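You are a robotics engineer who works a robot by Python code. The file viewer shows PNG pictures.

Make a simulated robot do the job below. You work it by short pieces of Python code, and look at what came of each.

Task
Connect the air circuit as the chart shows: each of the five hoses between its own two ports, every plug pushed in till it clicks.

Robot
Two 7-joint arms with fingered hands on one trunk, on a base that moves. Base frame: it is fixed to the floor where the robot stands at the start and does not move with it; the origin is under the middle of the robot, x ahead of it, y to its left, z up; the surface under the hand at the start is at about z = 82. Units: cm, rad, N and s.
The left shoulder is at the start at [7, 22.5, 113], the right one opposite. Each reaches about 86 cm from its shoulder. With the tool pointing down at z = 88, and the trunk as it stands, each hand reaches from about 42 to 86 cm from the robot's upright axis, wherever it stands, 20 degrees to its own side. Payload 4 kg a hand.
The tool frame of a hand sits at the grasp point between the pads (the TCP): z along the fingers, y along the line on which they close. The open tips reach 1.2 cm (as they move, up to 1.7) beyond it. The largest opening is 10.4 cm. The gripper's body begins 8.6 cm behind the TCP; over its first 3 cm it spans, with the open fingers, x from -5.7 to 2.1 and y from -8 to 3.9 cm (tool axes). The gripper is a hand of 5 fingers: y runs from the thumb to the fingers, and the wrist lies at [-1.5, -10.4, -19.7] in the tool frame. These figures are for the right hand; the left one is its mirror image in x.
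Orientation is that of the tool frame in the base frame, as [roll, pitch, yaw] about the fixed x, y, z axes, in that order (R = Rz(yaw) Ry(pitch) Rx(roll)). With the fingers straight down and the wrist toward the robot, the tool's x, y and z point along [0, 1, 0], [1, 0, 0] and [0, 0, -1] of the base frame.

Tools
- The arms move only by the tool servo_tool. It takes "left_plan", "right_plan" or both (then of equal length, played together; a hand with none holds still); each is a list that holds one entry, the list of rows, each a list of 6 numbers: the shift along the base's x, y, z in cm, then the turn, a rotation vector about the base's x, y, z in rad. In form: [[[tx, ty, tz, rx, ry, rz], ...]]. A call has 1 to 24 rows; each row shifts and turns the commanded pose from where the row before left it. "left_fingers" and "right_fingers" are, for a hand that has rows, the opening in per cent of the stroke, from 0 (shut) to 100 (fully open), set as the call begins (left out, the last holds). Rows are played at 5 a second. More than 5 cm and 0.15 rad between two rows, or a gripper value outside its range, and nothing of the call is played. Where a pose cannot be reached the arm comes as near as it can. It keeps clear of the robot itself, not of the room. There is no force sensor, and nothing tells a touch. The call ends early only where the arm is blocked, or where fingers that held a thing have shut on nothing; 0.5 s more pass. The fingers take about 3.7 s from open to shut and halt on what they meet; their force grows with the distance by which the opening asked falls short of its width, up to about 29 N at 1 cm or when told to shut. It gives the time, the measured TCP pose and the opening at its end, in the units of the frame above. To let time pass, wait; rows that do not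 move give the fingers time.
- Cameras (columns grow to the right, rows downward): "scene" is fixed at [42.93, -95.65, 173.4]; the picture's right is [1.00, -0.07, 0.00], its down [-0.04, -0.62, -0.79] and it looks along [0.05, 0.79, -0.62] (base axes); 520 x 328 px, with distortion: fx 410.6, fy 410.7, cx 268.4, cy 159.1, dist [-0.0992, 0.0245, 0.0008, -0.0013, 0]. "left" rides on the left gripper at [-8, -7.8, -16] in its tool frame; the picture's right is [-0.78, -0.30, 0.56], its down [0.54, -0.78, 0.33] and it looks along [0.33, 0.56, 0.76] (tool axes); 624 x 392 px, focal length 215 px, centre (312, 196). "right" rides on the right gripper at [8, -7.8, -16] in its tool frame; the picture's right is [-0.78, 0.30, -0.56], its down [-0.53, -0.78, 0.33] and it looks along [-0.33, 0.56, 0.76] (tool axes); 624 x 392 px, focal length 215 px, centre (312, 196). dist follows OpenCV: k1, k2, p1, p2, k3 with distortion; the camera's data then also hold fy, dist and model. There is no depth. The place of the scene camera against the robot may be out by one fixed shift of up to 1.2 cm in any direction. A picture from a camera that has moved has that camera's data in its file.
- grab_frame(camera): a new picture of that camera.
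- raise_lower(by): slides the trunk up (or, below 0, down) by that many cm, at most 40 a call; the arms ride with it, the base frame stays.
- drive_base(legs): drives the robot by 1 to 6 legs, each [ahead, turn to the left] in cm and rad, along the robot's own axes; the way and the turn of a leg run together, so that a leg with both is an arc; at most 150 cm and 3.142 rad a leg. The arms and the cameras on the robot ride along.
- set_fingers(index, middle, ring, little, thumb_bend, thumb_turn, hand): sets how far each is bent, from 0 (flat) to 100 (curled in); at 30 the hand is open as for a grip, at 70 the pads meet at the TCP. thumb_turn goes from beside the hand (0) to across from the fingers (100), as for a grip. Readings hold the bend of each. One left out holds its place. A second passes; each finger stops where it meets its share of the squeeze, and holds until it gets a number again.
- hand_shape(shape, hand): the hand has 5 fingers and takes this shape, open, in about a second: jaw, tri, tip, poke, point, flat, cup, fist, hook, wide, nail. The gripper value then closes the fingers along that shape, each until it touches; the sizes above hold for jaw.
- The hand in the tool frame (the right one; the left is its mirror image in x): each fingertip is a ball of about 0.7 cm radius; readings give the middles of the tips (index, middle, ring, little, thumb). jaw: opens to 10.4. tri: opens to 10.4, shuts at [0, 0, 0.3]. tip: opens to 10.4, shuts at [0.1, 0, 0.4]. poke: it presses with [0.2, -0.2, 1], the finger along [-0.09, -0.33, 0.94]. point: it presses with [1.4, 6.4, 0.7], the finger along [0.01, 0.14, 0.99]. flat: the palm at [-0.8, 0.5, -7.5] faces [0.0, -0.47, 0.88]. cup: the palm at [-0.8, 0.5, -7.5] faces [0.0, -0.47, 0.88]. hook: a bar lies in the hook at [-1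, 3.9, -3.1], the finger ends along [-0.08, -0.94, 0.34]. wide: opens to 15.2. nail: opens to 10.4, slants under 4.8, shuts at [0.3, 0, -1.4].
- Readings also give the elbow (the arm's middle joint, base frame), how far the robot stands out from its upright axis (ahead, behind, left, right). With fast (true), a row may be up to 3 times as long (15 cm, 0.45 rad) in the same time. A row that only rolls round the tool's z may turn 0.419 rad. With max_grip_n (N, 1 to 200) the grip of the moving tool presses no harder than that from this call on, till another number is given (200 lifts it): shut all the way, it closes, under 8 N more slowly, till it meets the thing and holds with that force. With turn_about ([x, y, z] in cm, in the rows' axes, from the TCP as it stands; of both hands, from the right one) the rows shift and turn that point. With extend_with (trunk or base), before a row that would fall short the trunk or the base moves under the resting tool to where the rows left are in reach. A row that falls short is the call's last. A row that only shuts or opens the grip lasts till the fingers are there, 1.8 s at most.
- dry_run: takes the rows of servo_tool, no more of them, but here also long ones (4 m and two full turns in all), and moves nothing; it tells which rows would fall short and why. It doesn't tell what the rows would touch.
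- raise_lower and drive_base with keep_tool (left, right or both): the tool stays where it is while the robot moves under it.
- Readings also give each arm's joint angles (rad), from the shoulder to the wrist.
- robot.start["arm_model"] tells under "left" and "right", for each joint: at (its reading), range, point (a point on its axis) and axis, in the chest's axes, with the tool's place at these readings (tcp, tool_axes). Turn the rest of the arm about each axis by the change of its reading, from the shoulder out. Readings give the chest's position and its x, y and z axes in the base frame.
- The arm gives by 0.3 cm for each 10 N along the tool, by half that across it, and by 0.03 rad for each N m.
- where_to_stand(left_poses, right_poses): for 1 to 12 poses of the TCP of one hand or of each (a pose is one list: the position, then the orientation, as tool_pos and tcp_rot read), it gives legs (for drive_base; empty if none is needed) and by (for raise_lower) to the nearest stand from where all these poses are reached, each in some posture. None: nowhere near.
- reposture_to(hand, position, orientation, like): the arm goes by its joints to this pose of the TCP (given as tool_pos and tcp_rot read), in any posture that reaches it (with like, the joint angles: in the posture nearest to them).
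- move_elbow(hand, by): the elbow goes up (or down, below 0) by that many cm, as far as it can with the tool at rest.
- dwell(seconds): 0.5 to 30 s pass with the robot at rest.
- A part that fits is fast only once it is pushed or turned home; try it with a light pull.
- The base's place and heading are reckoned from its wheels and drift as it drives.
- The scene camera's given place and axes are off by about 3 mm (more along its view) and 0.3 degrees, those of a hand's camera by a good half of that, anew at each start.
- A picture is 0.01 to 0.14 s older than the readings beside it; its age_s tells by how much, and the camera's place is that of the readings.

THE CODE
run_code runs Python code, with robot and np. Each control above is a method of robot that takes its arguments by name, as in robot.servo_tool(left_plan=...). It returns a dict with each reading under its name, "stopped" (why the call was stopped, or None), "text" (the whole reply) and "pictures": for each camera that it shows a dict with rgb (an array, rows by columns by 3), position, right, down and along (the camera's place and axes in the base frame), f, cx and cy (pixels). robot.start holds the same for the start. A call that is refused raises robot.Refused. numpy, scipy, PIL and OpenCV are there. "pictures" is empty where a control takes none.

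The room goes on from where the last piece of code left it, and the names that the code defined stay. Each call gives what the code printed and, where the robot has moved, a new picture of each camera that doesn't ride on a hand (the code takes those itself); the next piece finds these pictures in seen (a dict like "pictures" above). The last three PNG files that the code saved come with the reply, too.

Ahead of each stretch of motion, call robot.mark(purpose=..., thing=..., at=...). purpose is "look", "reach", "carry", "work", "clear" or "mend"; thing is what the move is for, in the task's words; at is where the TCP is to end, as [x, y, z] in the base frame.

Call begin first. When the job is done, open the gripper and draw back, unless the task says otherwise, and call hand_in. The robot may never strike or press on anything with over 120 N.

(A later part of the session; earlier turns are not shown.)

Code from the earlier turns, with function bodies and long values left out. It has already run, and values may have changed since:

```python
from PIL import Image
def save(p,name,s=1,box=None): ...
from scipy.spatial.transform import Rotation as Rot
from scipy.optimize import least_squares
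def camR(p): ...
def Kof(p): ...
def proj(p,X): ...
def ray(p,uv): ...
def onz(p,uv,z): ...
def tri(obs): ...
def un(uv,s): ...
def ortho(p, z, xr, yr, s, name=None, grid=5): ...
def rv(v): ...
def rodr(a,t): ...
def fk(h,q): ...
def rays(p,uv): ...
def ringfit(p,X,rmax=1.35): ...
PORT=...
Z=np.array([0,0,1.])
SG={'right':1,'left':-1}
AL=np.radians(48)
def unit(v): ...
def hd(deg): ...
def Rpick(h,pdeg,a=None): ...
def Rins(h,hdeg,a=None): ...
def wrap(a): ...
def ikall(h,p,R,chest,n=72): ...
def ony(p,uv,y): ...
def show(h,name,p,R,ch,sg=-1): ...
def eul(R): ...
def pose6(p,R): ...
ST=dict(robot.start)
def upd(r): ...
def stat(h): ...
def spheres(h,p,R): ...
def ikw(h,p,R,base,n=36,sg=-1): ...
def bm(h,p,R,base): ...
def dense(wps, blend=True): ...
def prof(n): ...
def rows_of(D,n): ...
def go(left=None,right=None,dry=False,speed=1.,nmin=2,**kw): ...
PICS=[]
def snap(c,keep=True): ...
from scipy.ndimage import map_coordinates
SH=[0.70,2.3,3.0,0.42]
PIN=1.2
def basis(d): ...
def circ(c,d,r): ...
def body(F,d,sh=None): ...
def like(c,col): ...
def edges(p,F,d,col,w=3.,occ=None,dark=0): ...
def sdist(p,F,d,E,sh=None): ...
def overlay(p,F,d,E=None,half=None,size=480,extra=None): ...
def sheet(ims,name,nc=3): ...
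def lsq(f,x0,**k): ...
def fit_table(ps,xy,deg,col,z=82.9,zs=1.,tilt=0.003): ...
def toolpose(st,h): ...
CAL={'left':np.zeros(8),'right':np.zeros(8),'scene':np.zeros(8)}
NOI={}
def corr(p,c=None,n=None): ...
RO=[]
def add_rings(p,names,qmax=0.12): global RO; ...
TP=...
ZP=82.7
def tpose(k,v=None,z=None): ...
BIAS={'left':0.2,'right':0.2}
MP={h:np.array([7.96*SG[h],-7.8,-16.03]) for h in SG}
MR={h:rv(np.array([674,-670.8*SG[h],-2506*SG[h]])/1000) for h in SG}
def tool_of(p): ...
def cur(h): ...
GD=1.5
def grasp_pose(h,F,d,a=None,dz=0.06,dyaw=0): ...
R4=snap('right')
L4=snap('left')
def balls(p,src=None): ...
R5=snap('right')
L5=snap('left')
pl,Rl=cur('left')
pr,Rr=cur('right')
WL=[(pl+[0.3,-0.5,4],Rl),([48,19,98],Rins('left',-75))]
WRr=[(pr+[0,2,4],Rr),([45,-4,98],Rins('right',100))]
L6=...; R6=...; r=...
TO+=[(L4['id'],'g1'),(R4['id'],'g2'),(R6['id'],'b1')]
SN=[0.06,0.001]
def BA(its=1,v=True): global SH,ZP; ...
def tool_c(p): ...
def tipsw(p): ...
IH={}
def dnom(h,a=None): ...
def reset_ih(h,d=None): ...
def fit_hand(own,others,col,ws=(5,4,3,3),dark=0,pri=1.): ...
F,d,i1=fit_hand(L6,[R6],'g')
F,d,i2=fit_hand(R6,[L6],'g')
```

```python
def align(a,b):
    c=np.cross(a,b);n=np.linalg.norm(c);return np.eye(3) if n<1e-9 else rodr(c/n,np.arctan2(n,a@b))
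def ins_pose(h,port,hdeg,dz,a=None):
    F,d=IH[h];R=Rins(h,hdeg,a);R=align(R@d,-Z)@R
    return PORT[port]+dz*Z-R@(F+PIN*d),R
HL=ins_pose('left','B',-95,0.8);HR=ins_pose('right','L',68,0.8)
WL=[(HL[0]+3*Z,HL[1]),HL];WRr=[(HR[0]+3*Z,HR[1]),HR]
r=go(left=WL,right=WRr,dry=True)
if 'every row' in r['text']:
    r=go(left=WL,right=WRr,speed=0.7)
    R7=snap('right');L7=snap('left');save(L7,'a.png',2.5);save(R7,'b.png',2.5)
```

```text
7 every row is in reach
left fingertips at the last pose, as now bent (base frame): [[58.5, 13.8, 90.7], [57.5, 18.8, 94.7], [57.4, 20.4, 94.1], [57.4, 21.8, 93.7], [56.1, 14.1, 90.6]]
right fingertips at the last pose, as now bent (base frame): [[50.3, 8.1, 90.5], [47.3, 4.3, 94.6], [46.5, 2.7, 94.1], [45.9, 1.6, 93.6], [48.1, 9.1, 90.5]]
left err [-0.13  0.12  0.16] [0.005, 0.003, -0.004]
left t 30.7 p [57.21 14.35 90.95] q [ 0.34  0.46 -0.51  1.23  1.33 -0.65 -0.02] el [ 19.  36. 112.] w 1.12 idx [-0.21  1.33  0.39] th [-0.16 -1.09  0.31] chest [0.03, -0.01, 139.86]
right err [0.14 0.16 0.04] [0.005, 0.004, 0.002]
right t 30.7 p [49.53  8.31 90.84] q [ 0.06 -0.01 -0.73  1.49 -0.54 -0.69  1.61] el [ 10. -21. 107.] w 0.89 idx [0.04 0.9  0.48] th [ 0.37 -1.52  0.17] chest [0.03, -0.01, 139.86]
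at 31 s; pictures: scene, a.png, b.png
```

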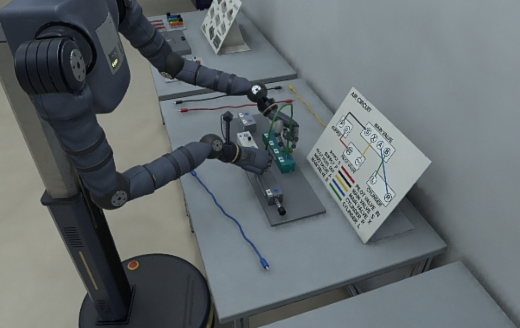

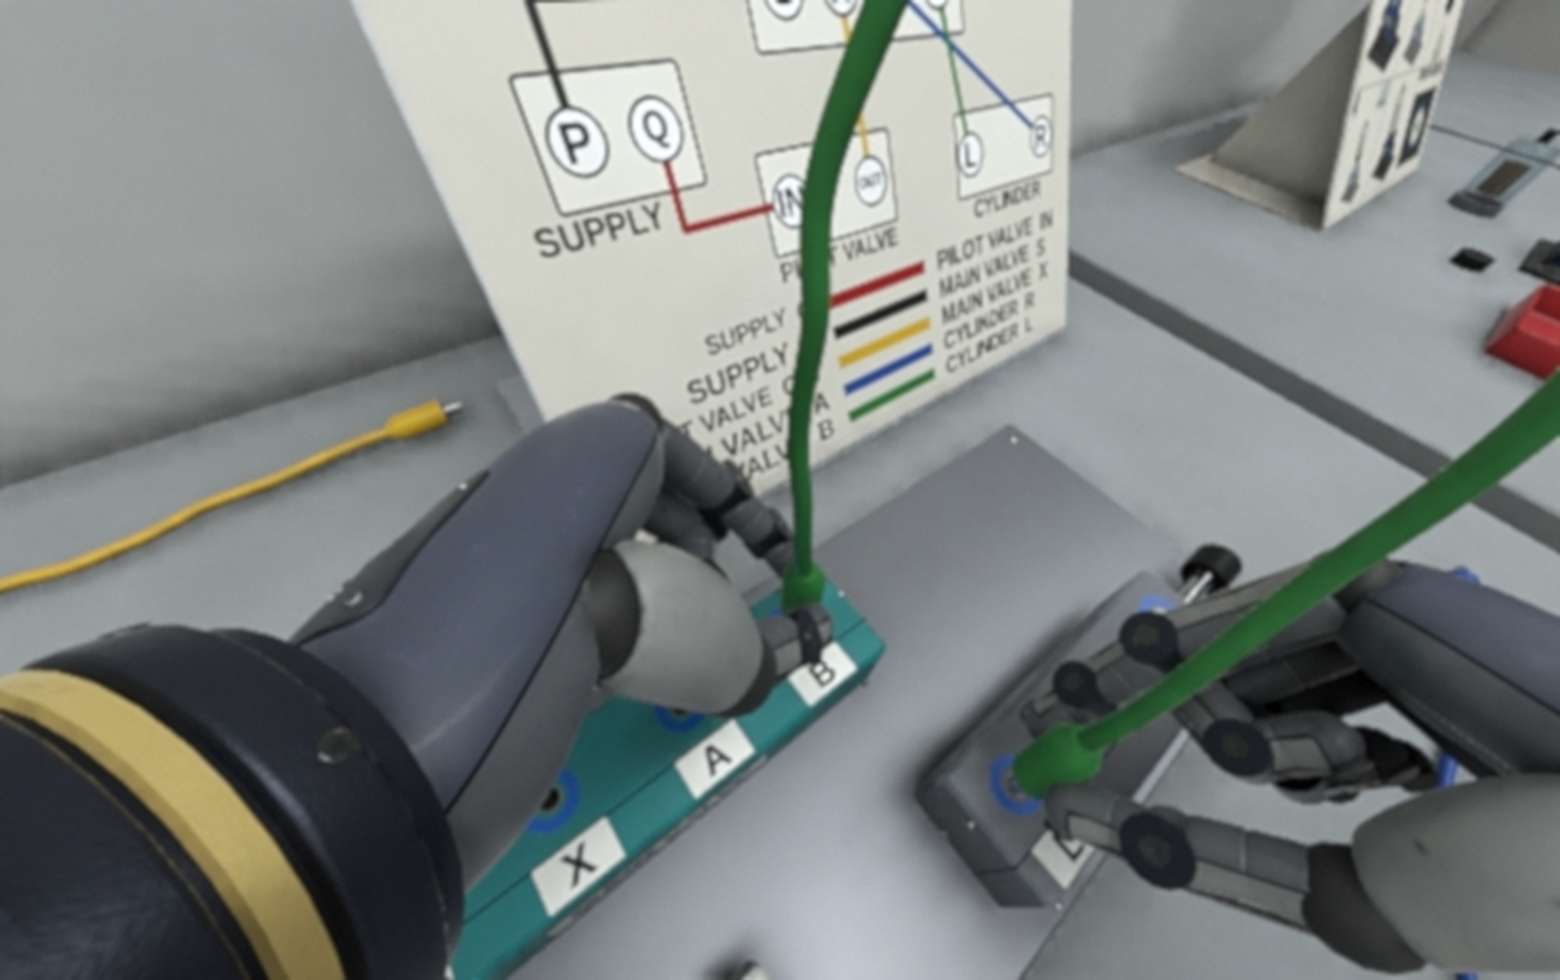

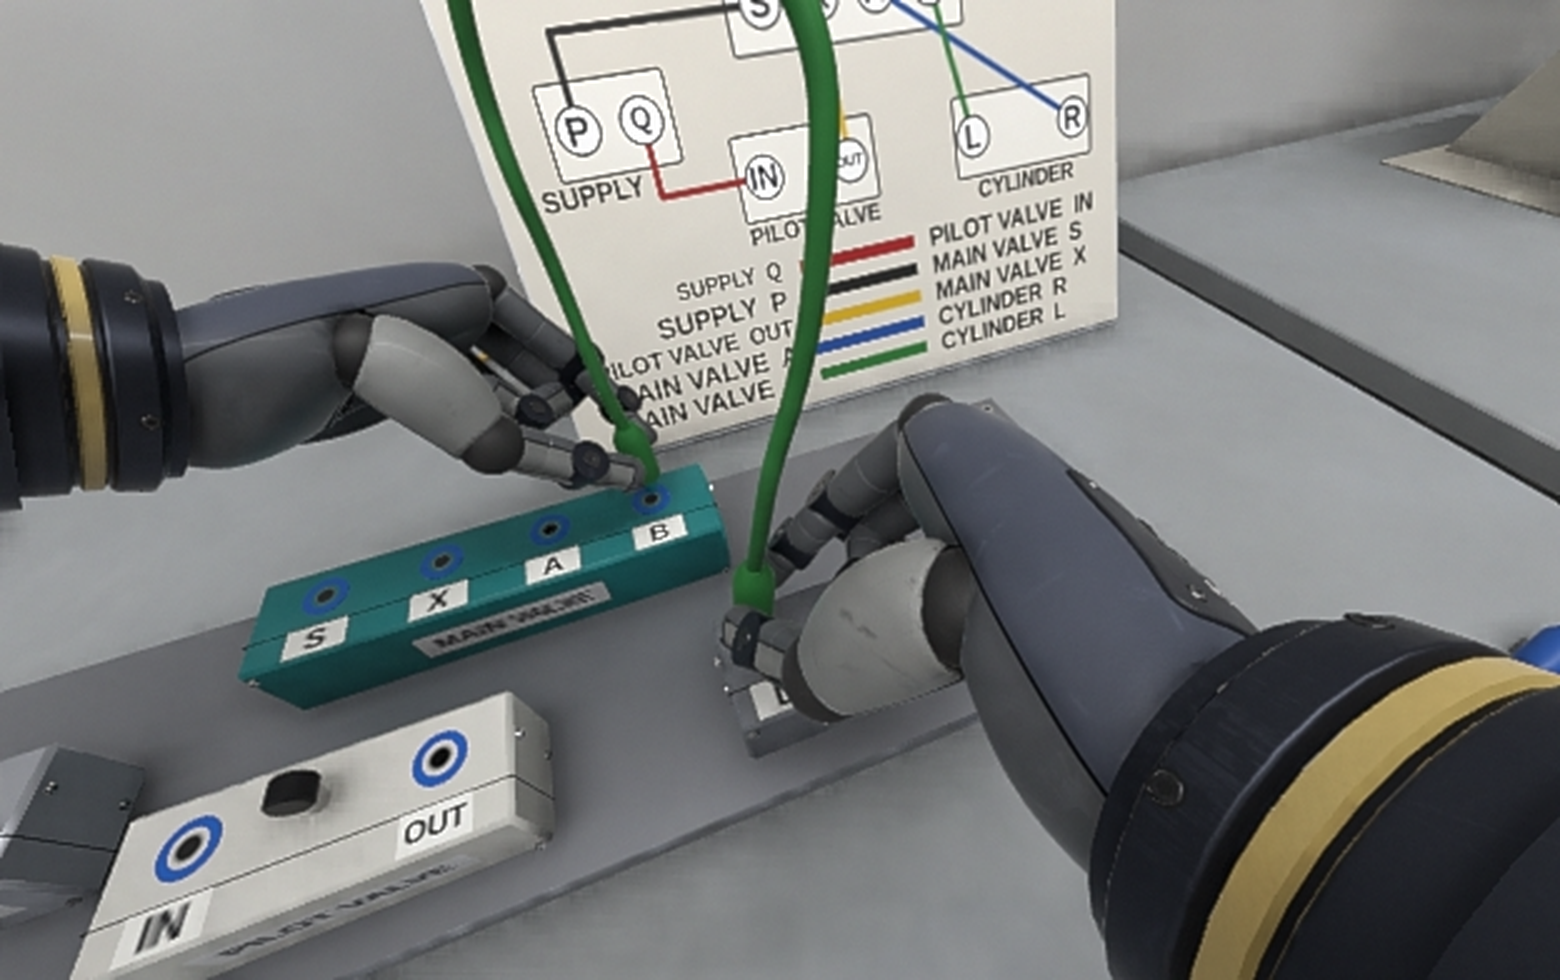

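```python
EU=unit(PORT['S']-PORT['B']);EV=np.cross(EU,Z);NAMES=['P','Q','S','X','A','B','IN','OUT','L','R']
LH=[1.2,0.65]
def labelfit(p,C,free=False):
    C=np.array(C,float);g=p['rgb'].astype(float).min(2);H,W=g.shape;hs=np.array(LH)
    if (C-p['position'])@p['along']<3: return None
    for w in [.45,.28]:
        E=[]
        for ax,(n,t) in enumerate([(EU,EV),(EV,EU)]):
            for sg in [-1,1]:
                ss=np.linspace(-.6,.6,7)*hs[1] if ax==0 else np.r_[np.linspace(-.8,-.4,4),np.linspace(.4,.8,4)]*hs[0]
                es=[]
                for s in ss:
                    o=np.linspace(-w,w,21);uv=proj(p,C+s*t+sg*(hs[ax]+o[:,None])*n)
                    if uv.min()<0 or uv[:,0].max()>W-1 or uv[:,1].max()>H-1: continue
                    c=map_coordinates(g,[uv[:,1],uv[:,0]],order=1);ci=c[:3].mean();co=c[-3:].mean()
                    if ci-co<40: continue
                    f=(c-co)/(ci-co);j=np.where((f[:-1]>=.5)&(f[1:]<.5))[0]
                    if len(j)==1: j=j[0];es.append(o[j]+(o[1]-o[0])*(f[j]-.5)/(f[j]-f[j+1]))
                if len(es)<4: return None
                E.append((np.median(es),np.median(np.abs(es-np.median(es)))))
        E=np.array(E);C=C+EU*(E[1,0]-E[0,0])/2+EV*(E[3,0]-E[2,0])/2;hs=hs+[(E[1,0]+E[0,0])/2,(E[3,0]+E[2,0])/2]
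    return proj(p,C)[0],hs,C,E[:,1].max()
add_rings(R7,['S','X','A','IN','OUT'],0.2)
for k in 'SXAB':
    f=labelfit(corr(R7),PORT[k]-2.25*EV);g=ringfit(corr(R7),PORT[k])
    if f: print(k,f[1],(f[2][:2]-g[2])@EU[:2],(f[2][:2]-g[2])@EV[:2],f[3])
ortho(corr(R7),87.34,(42,60),(6,32),50,'a.png',0);ortho(corr(L7),87.34,(42,60),(4,30),50,'b.png',0)
```

```text
16 right  S [0.14 0.13] q0.06 X [0.15 0.1 ] q0.10 A [0.14 0.08] q0.06 IN [0.11 0.12] q0.05 OUT [0.12 0.09] q0.04
S [1.23 0.69] -0.016181110284253494 -2.2281250084050943 0.008695605686982737
X [1.23 0.7 ] -0.008063624130099074 -2.220265252452999 0.012687069311966177
A [1.24 0.7 ] -0.011293457311527219 -2.2264035538067466 0.012177488782929064
B [1.24 0.7 ] -0.03337842862885147 -2.258606786662842 0.01053963106836804
at 31 s; pictures: a.png, b.png
```

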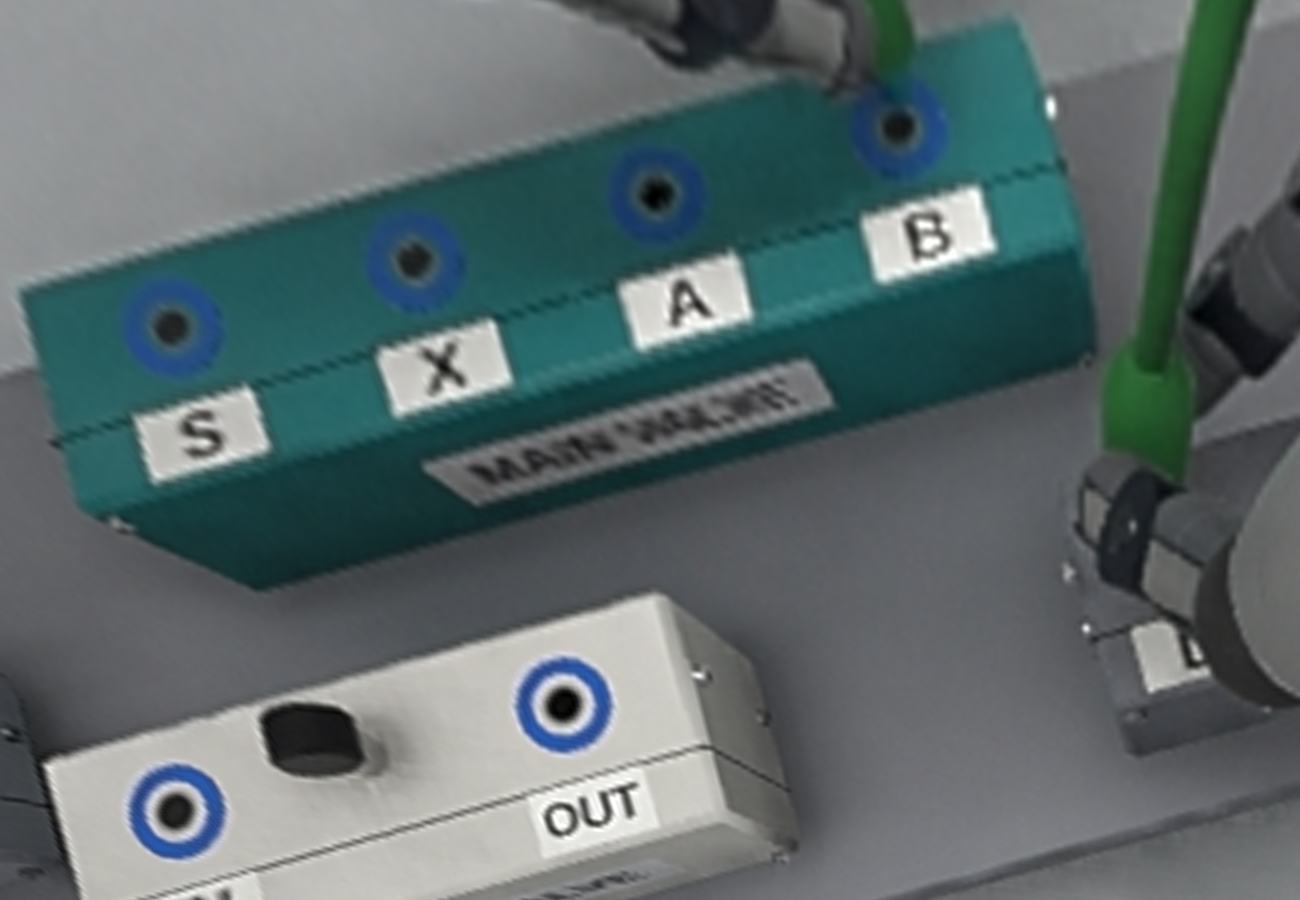

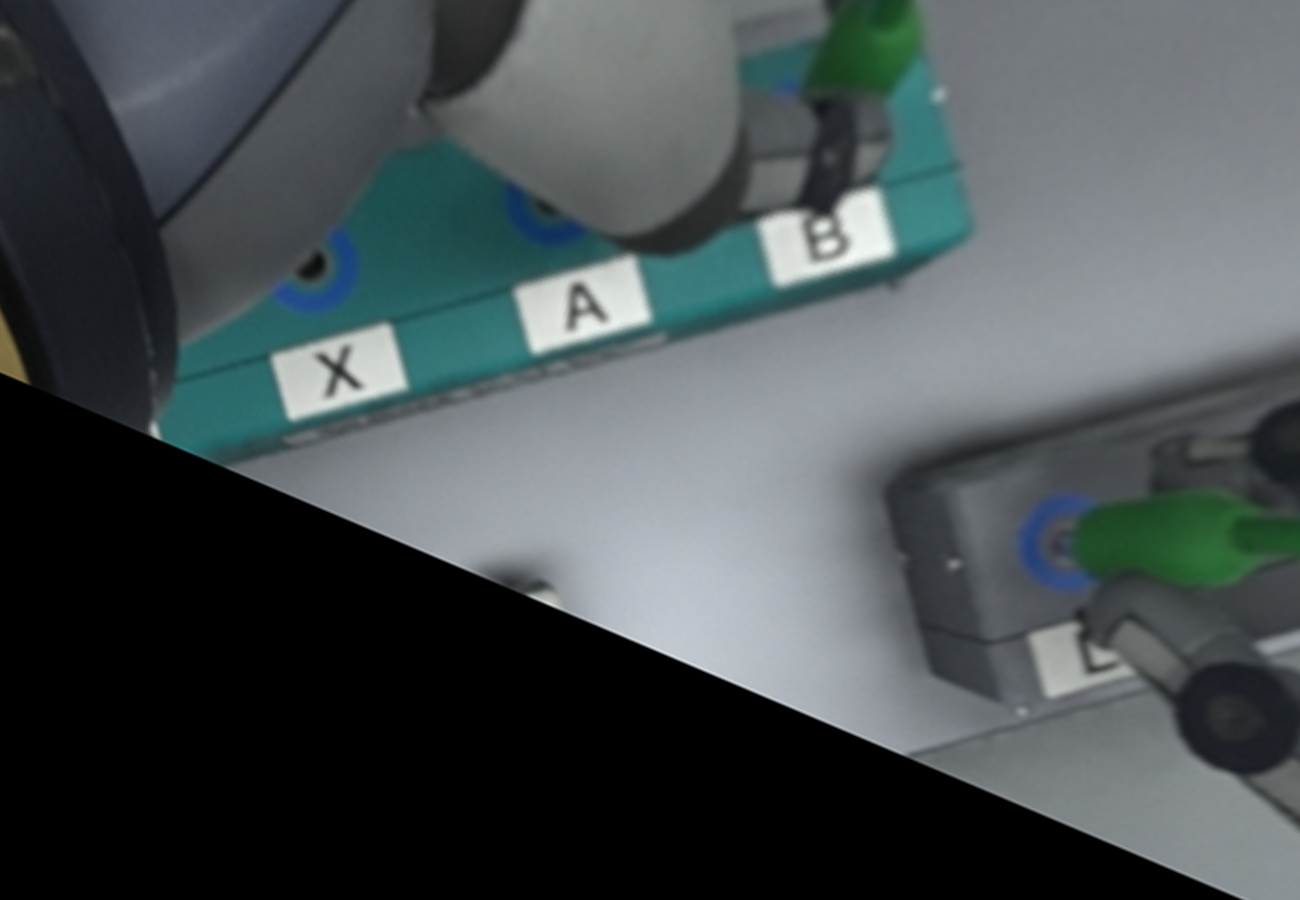

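```python
LH=[1.23,0.7]
def ringpart(p,X):
    C=np.array(X,float);im=p['rgb'].astype(float);g=(im[...,2]-im[...,1])/(im.sum(2)+30);H,W=g.shape
    if (C-p['position'])@p['along']<3: return None
    for it in range(2):
        pts=[];an=[];A=[];rr=np.linspace(0.25,1.4,40)
        for t in np.linspace(0,2*np.pi,36,endpoint=False):
            n=np.array([np.cos(t),np.sin(t),0]);uv=proj(p,C+rr[:,None]*n)
            if uv.min()<0 or uv[:,0].max()>W-1 or uv[:,1].max()>H-1: continue
            c=map_coordinates(g,[uv[:,1],uv[:,0]],order=1);e=max(c[0],c[-1])
            if c.max()-e<0.08 or c.min()<-0.04: continue
            w=np.maximum(0,c-(c.max()+e)/2);pts.append(C[:2]+n[:2]*(w@rr/w.sum()));an.append(t);A.append(w.sum())
        if len(pts)<14: return None
        A=np.array(A);pts=np.array(pts)[A>0.6*np.median(A)]
        s=least_squares(lambda c:np.linalg.norm(pts-c,axis=1)-0.775,C[:2],loss='soft_l1',f_scale=.02);C[:2]=s.x
    return proj(p,C)[0],len(pts),C,np.sqrt(np.mean(s.fun**2))
def localize(p,skip=(),v=True):
    global RO
    i=p['id'];RO=[o for o in RO if o[0]!=i];NOI[i]=np.zeros(6);q=corr(p);ob=[]
    for k in NAMES:
        if unit(q['position']-PORT[k])[2]<0.35: continue
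        if k not in skip:
            f=ringpart(q,PORT[k])
            if f and f[3]<0.045:
                g=ringfit(q,f[2]) if f[1]>=33 else None
                if g and g[1]<0.12: ob.append((k,g[0],'ring'))
                elif f[1]>=17: ob.append((k,f[0],'part%d'%f[1]))
        f=labelfit(q,PORT[k]-2.22*EV)
        if f and np.abs(f[1]-LH).max()<0.07 and f[3]<0.04: ob.append((k,proj(q,f[2]+2.22*EV)[0],'lab'))
    if not ob: print(i,'no landmarks');return p
    fr=lambda n:(proj(corr(p,None,n),[PORT[o[0]] for o in ob])-[o[1] for o in ob])
    s=lsq(lambda n:np.r_[fr(n).ravel()/.15,n[:3]/.08,n[3:]/.0012],np.zeros(6),loss='soft_l1',f_scale=1.5);NOI[i]=s.x;e=np.linalg.norm(fr(s.x),axis=1)
    RO+=[(i,o[0],o[1]) for o,x in zip(ob,e) if x<0.45]
    if v: print(i,p['cam'],'shift',camR(p).T@s.x[:3],s.x[3:]*1000,' '.join('%s:%s:%.2f'%(o[0],o[2],x) for o,x in zip(ob,e)))
    return p
localize(L7);localize(R7);localize(L6);SN=[0.075,0.001];BA(1,False)
F,d,i1=fit_hand(L7,[R7],'g');print('B off',F+PIN*d-PORT['B']);F,d,i2=fit_hand(R7,[L7],'g');print('L off',F+PIN*d-PORT['L']);sheet(i1+i2,'a.png',2)
```

```text
17 left shift [-0.02 -0.14 -0.21] [ 0.04 -0.45  0.16] X:part20:0.10 X:lab:0.04 A:lab:0.03 B:lab:0.11 L:part22:0.07
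16 right shift [-0.09 -0.03 -0.07] [ 0.09 -0.42  0.21] S:ring:0.16 S:lab:0.08 X:ring:0.01 X:lab:0.08 A:ring:0.05 A:lab:0.09 B:part28:0.07 B:lab:0.02 IN:ring:0.08 OUT:ring:0.07
14 left shift [-0.05  0.04 -0.11] [ 0.28  0.42 -0.36] B:part24:0.20 B:lab:0.11 IN:part24:0.04 OUT:part36:0.14 L:ring:0.05 L:lab:0.07 R:part25:0.13 R:lab:0.09
ring rms px 0.040114366768456054
left [-0.02 -0.15  0.19] [-0.71  0.57  0.68] [-0.26 -0.21] sd [0.06 0.1  0.09] [1.19 1.06 1.16]
right [ 0.05  0.01 -0.12] [-1.64  0.7   1.14] [-0.26 -0.21] sd [0.06 0.09 0.09] [1.2  1.1  1.12]
zport 87.37 0.06 ZP 82.85 0.05 SH [0.72 2.35 2.89 0.49] {'left': np.float64(0.0693655206884336), 'right': np.float64(0.251129098628176)}
{'P': [44.13, 43.04], 'Q': [45.46, 38.22], 'S': [53.35, 28.48], 'X': [54.67, 23.65], 'A': [56.0, 18.84], 'B': [57.32, 14.02], 'IN': [43.7, 28.4], 'OUT': [45.83, 20.69], 'L': [49.15, 8.64], 'R': [52.08, -1.96]}
{'g1': [32.07, 16.9, 94.2], 'g2': [41.12, -27.72, -71.1], 'b1': [24.93, 13.75, 120.2], 'b2': [47.21, -26.04, -66.6]}
left tip [56.99 13.78 88.1 ] d [-0.088, -0.044, -0.995] | tool F [ 0.7  -0.07  1.44] tip [ 1.45 -0.19  2.37] a 51.2 side -5.7 gd 1.42 off [ 0.01 -0.05 -0.01] [(34, 0.48), (38, 0.67)]
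B off [-0.34 -0.24  0.74]
right tip [49.11  9.14 88.23] d [-0.069, 0.126, -0.99] | tool F [-0.48 -0.6   1.34] tip [-1.16 -0.82  2.3 ] a 54.8 side -10.5 gd 1.25 off [ 0.03 -0.07  0.01] [(35, 0.45), (61, 0.31)]
L off [-0.04  0.5   0.86]
at 31 s; pictures: a.png
```

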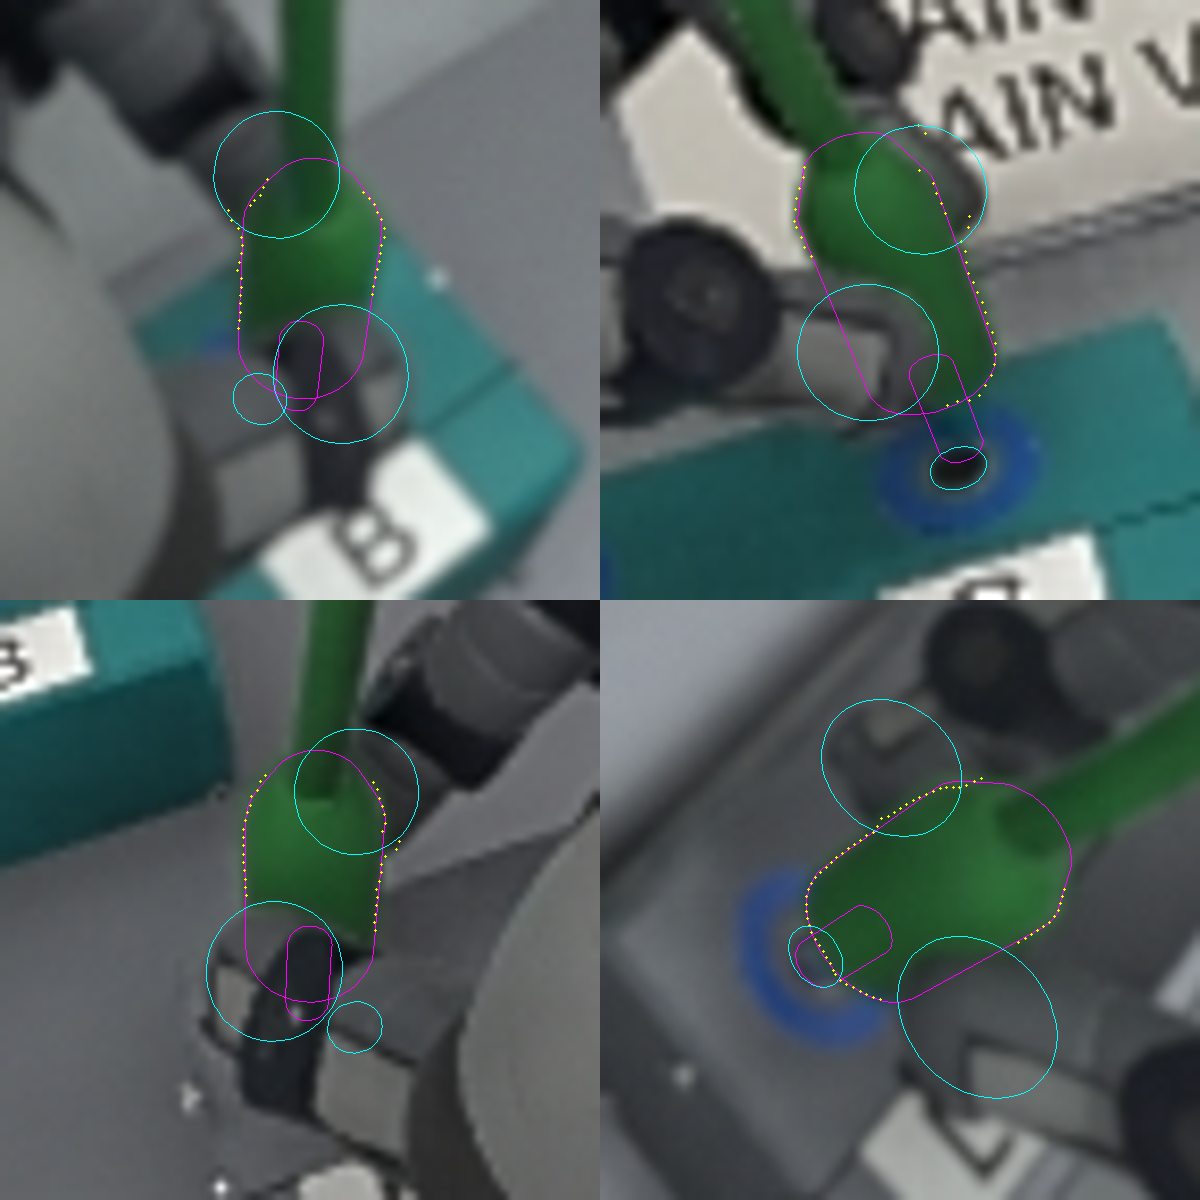

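```python
def plugw(p):
    t,R=tool_c(p);h=p['cam'];return t+R@IH[h][0],R@IH[h][1]
def delta(p,port,dz,gain=1.):
    t,R=tool_c(p);F,d=plugw(p);w=Rot.from_matrix(align(d,-Z)).as_rotvec()*gain;tip=F+PIN*d
    return np.r_[PORT[port]+dz*Z+rv(w)@(t-tip)-t,w]
def rel(left=None,right=None,n=3,**kw):
    a={h+'_plan':[[[float(v) for v in np.r_[x,np.zeros(6)][:6]/n]]*n] for h,x in [('left',left),('right',right)] if x is not None}
    r=upd(robot.servo_tool(**a,**kw))
    for h in ['left','right']:
        if h+'_plan' in a: stat(h)
    return r
def look(col,lp=None,rp=None,ws=(4,3,3),name='a.png',dark=0):
    global LP,RP
    LP=localize(snap('left'));RP=localize(snap('right'));ims=[]
    for own,oth,k in [(LP,RP,lp),(RP,LP,rp)]:
        if k:
            F,d,i=fit_hand(own,[oth],col,ws,dark);ims+=i
            if k in PORT: print('   >>',k,'tip off',F+PIN*d-PORT[k],'face off',F-PORT[k],'lean %.1f'%np.degrees(np.arccos(-d[2])))
    if ims: sheet(ims,name,2)
dl=delta(L7,'B',0.3);dr_=delta(R7,'L',0.3);print(dl,dr_)
rel(dl,dr_,4);look('g','B','L')
```

```text
[ 0.09  0.12 -0.41  0.04 -0.09 -0.  ] [-0.14 -0.17 -0.46 -0.13 -0.07 -0.  ]
left t 33.4 p [57.38 14.37 90.52] q [ 0.31  0.46 -0.51  1.25  1.31 -0.57 -0.09] el [ 18.  36. 112.] w 1.13 idx [-0.24  1.24  0.4 ] th [-0.04 -1.17  0.31] chest [0.02, -0.02, 139.84]
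right t 33.4 p [49.34  8.17 90.37] q [ 0.08 -0.   -0.8   1.46 -0.72 -0.75  1.69] el [ 11. -21. 107.] w 0.9 idx [0.85 0.66 0.35] th [-0.37 -1.3   0.21] chest [0.02, -0.02, 139.84]
18 left shift [-0.03  0.04 -0.  ] [ 0.28 -0.33 -0.57] X:part28:0.16 X:lab:0.05 A:part17:0.16 A:lab:0.04 B:lab:0.08 L:part25:0.03
19 right shift [0.04 0.01 0.  ] [-0.15  0.12 -0.76] S:ring:0.08 S:lab:0.11 X:ring:0.07 X:lab:0.07 A:ring:0.04 A:lab:0.06 B:part33:0.08 B:lab:0.05 IN:ring:0.02 OUT:ring:0.02
left tip [57.42 14.04 87.89] d [0.023, -0.017, -1.0] | tool F [ 0.62 -0.09  1.31] tip [ 1.36 -0.18  2.26] a 52.1 side -4.4 gd 1.23 off [ 0.01 -0.03 -0.01] [(34, 0.55), (38, 0.76)]
   >> B tip off [0.09 0.02 0.52] face off [0.07 0.04 1.72] lean 1.6
right tip [50.09  8.54 87.95] d [0.399, -0.034, -0.916] | tool F [-0.41 -0.18  1.34] tip [-0.97  0.08  2.37] a 61.5 side 12.2 gd 1.25 off [-0.07 -0.12 -0.01] [(34, 0.69), (67, 0.4)]
   >> L tip off [ 0.94 -0.11  0.58] face off [ 0.46 -0.06  1.68] lean 23.6
at 34 s; pictures: scene, a.png
```

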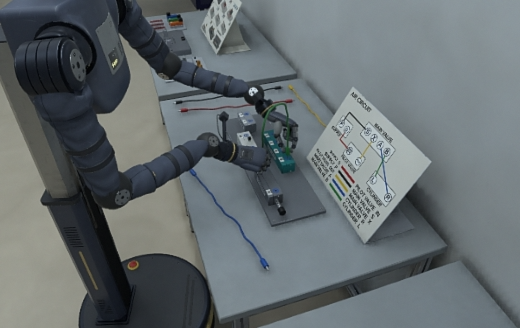

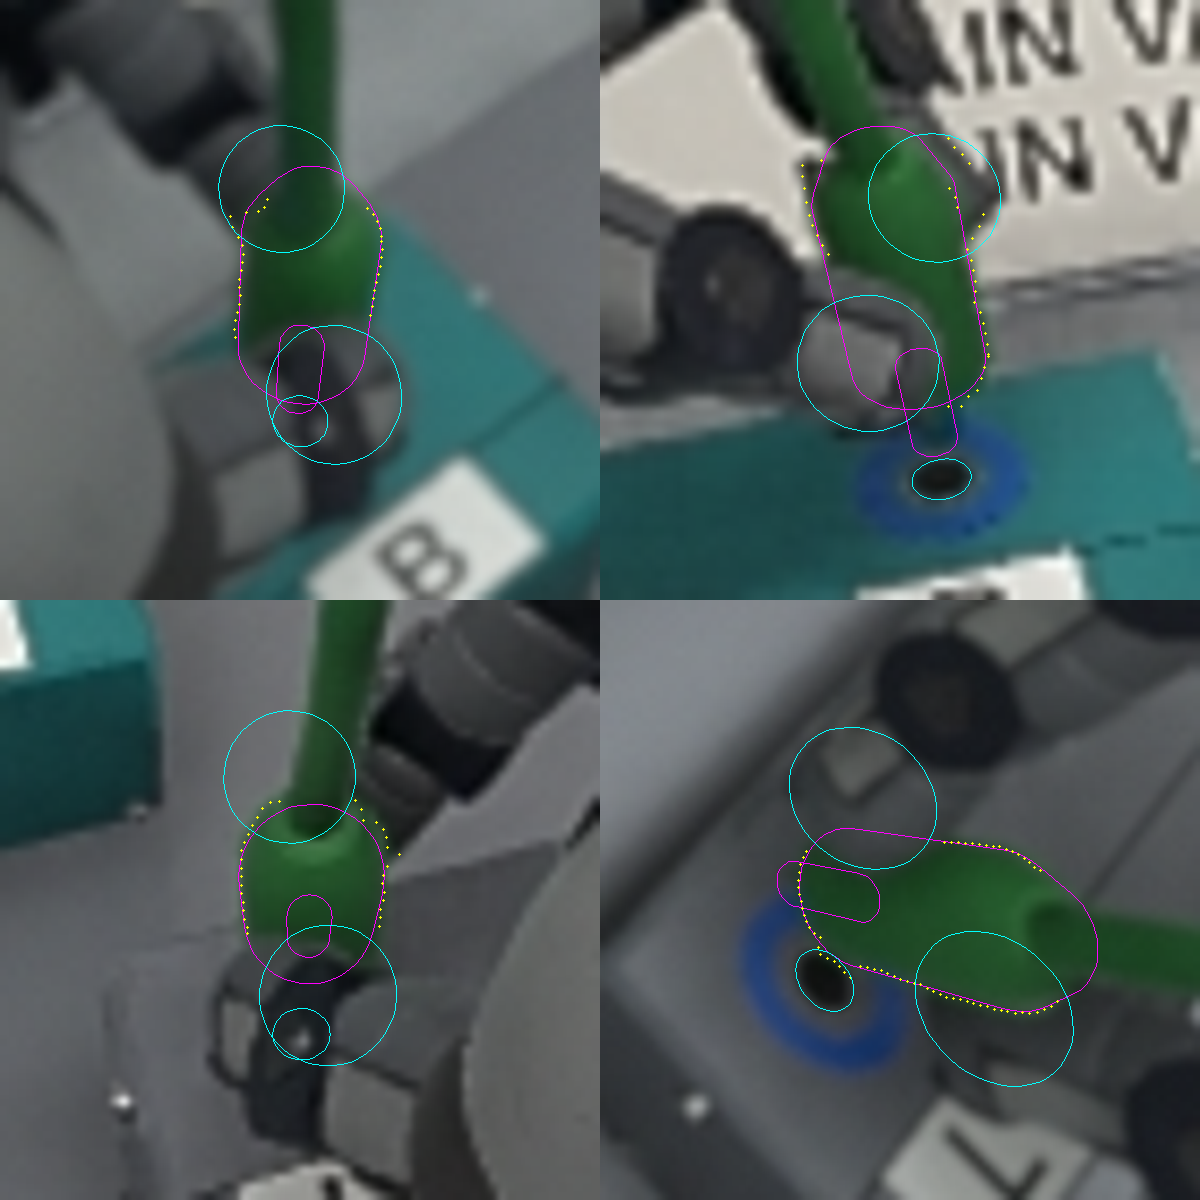

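```python
for p in [R5,R6,R7,RP]:
    s=p['st'];print(s['time_s'],s['right_bend'],s['right_fingertips'],s['right_gripper_width']);print('    ',s['left_bend'],s['left_fingertips'][0],s['left_fingertips'][4])
sheet([Image.fromarray(p['rgb']).crop((270,170,380,300)).resize((495,585),Image.BICUBIC) for p in [R6,R7,RP,L6,L7,LP]],'a.png',3)
sheet([Image.fromarray(p['rgb']).crop((370,220,570,392)).resize((800,688),Image.BICUBIC) for p in [L7,LP]],'b.png',3)
save(snap('scene'),'c.png',8,(200,70,330,220))
```

```text
24.2 [68.0, 100.0, 100.0, 100.0, 63.0, 100.0] [[0.1, 0.78, 0.34], [-0.88, -0.3, -5.8], [-2.44, -0.63, -6.52], [-3.67, -0.55, -7.01], [0.06, -1.67, 0.23]] 0.79
     [66.0, 100.0, 100.0, 100.0, 67.0, 100.0] [-0.1, 1.19, 0.45] [0.01, -1.22, 0.35]
28.4 [68.0, 100.0, 100.0, 100.0, 64.0, 100.0] [[0.1, 0.78, 0.34], [-0.81, -0.25, -5.78], [-2.46, -0.42, -6.56], [-3.67, -0.55, -7.01], [0.22, -1.6, 0.29]] 0.79
     [66.0, 100.0, 100.0, 100.0, 67.0, 100.0] [-0.1, 1.19, 0.45] [0.01, -1.22, 0.35]
30.7 [67.0, 100.0, 100.0, 100.0, 64.0, 99.0] [[0.04, 0.9, 0.48], [-0.79, -0.27, -5.84], [-2.46, -0.42, -6.56], [-3.67, -0.55, -7.01], [0.37, -1.52, 0.17]] 0.89
     [65.0, 100.0, 100.0, 100.0, 67.0, 100.0] [-0.21, 1.33, 0.39] [-0.16, -1.09, 0.31]
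33.4 [69.0, 100.0, 100.0, 100.0, 63.0, 100.0] [[0.85, 0.66, 0.35], [-0.73, -0.16, -5.84], [-2.46, -0.42, -6.56], [-3.67, -0.55, -7.01], [-0.37, -1.3, 0.21]] 0.9
     [66.0, 100.0, 100.0, 100.0, 67.0, 100.0] [-0.24, 1.24, 0.4] [-0.04, -1.17, 0.31]
at 35 s; pictures: a.png, b.png, c.png
```

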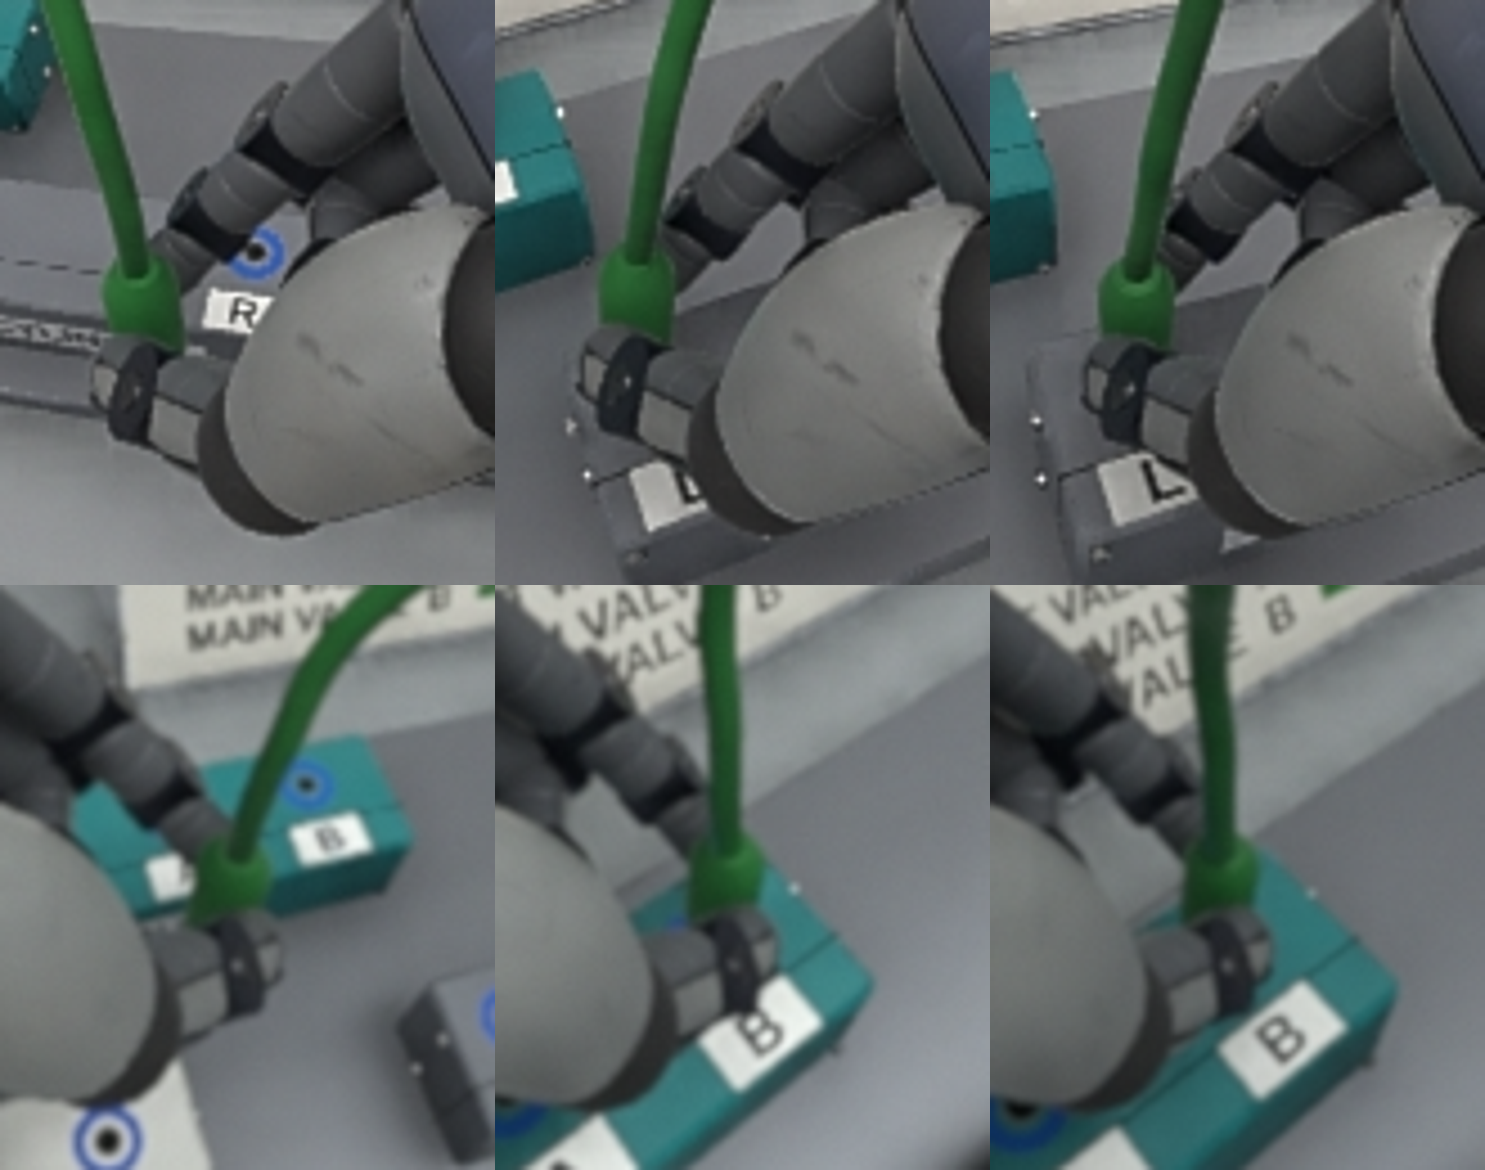

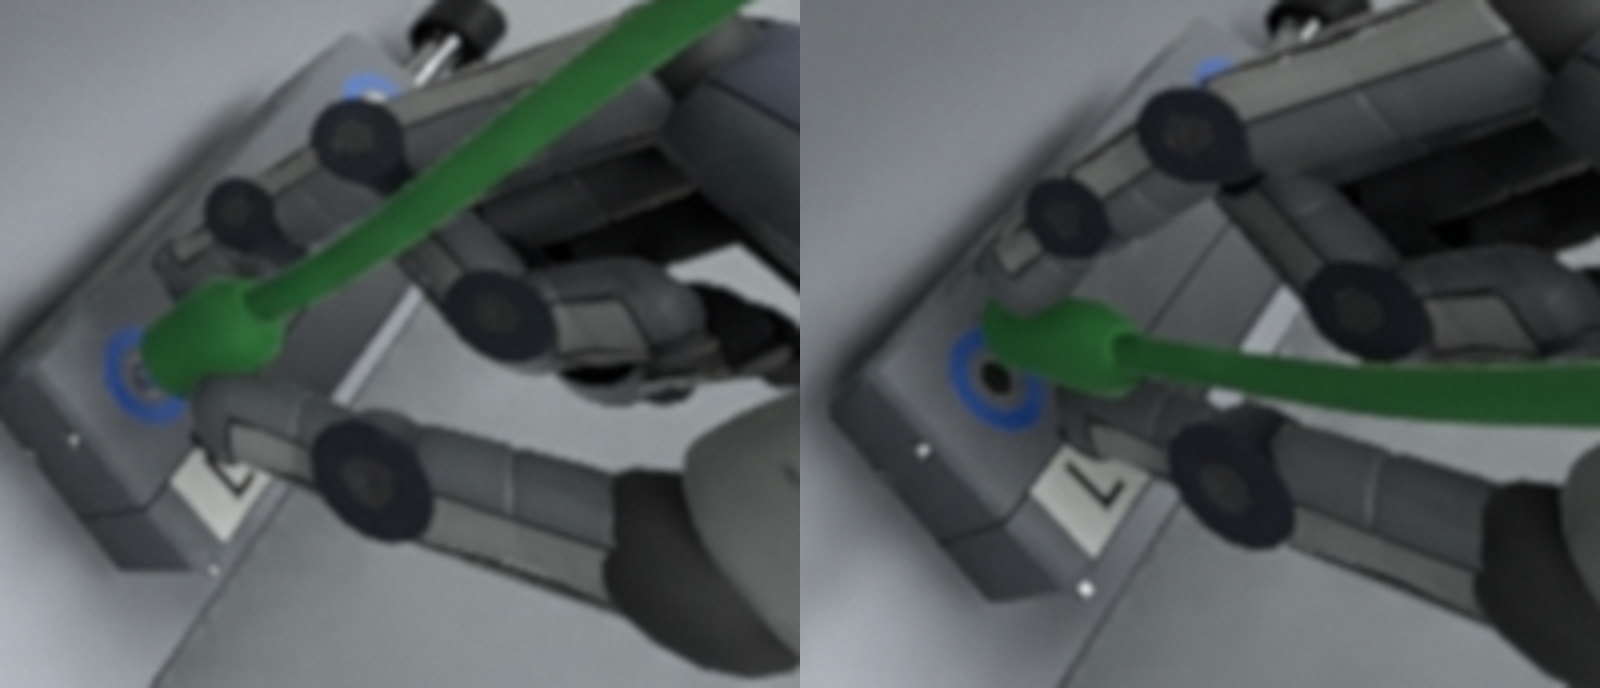

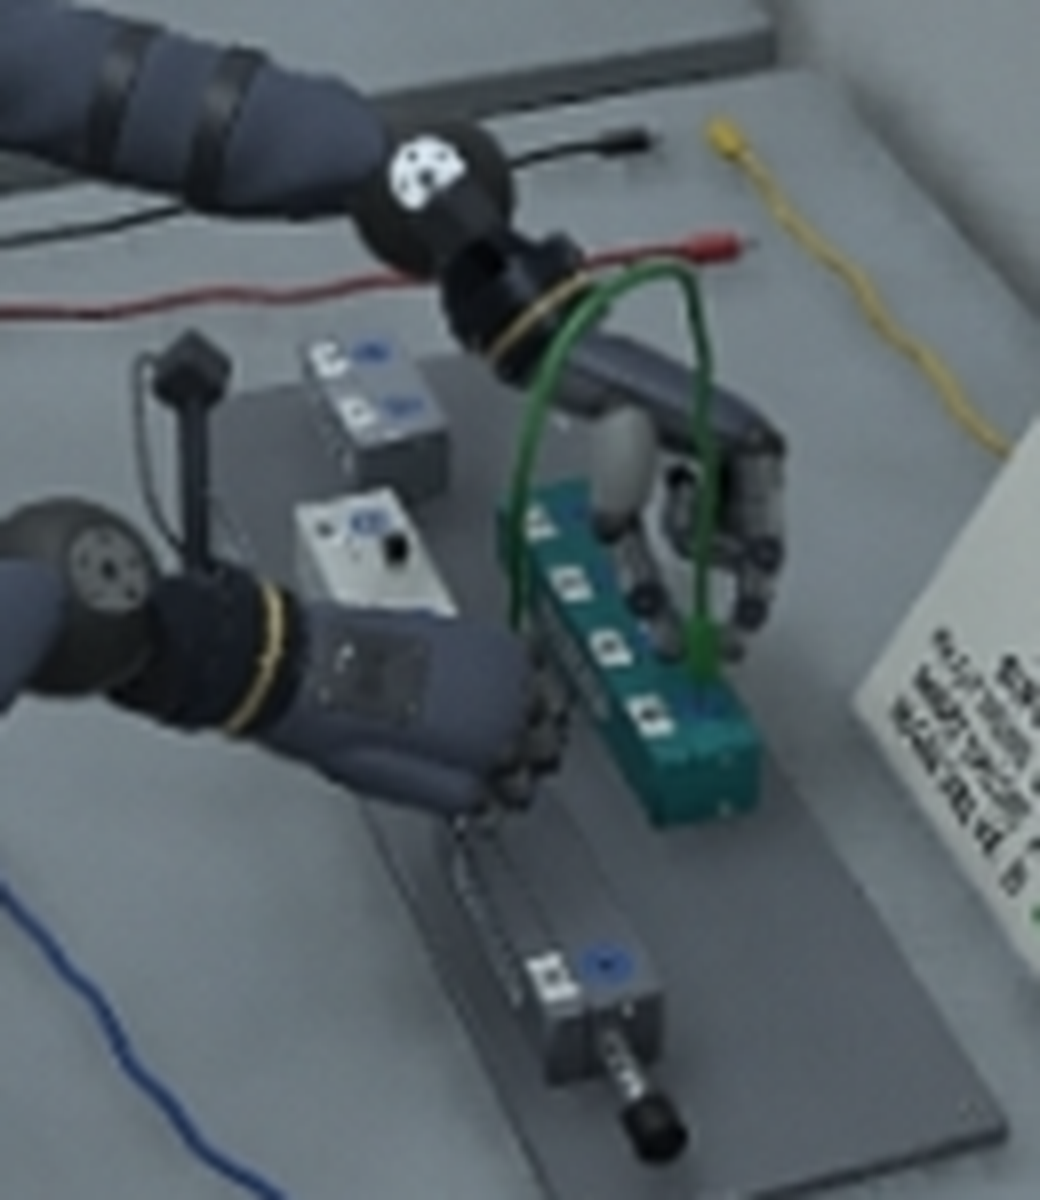

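```python
robot.mark(purpose='work',thing='green plug into main valve B',at=[57.3,14.35,88.6])
rel([-0.08,-0.02,-1.1],None,5);stat('right');look('g','B','L')
```

```text
left t 36.1 p [57.28 14.52 89.65] q [ 0.31  0.45 -0.5   1.22  1.35 -0.56 -0.15] el [ 18.  36. 112.] w 1.13 idx [-0.24  1.21  0.42] th [-0.15 -1.12  0.26] chest [-0.02, -0.04, 139.84]
right t 36.1 p [49.31  8.2  90.4 ] q [ 0.08 -0.01 -0.8   1.46 -0.72 -0.75  1.69] el [ 11. -21. 107.] w 0.78 idx [0.08 0.85 0.41] th [ 0.01 -1.45  0.34] chest [-0.02, -0.04, 139.84]
21 left shift [-0.04 -0.04 -0.13] [ 0.27 -0.44 -0.21] X:part21:0.08 X:lab:0.02 A:lab:0.02 B:lab:0.06 L:part23:0.02
22 right shift [0.05 0.01 0.01] [-0.01  0.23 -0.67] S:ring:0.13 S:lab:0.19 X:ring:0.09 X:lab:0.13 A:ring:0.06 A:lab:0.03 B:part17:0.16 B:lab:0.04 IN:ring:0.02 OUT:ring:0.05
left tip [57.02 14.05 86.81] d [-0.123, -0.031, -0.992] | tool F [ 0.64 -0.21  1.48] tip [ 1.33 -0.48  2.42] a 53.6 side -12.8 gd 1.43 off [0.01 0.06 0.01] [(33, 0.6), (37, 0.6)]
   >> B tip off [-0.3   0.04 -0.56] face off [-0.15  0.07  0.63] lean 7.3
right tip [49.53  8.48 87.62] d [0.161, -0.027, -0.987] | tool F [-0.66 -0.42  1.44] tip [-1.32 -0.45  2.44] a 56.7 side -1.2 gd 1.28 off [-0.   -0.09 -0.  ] [(32, 0.41), (75, 0.42)]
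   >> L tip off [ 0.38 -0.16  0.26] face off [ 0.19 -0.13  1.44] lean 9.4
at 37 s; pictures: scene, a.png
```

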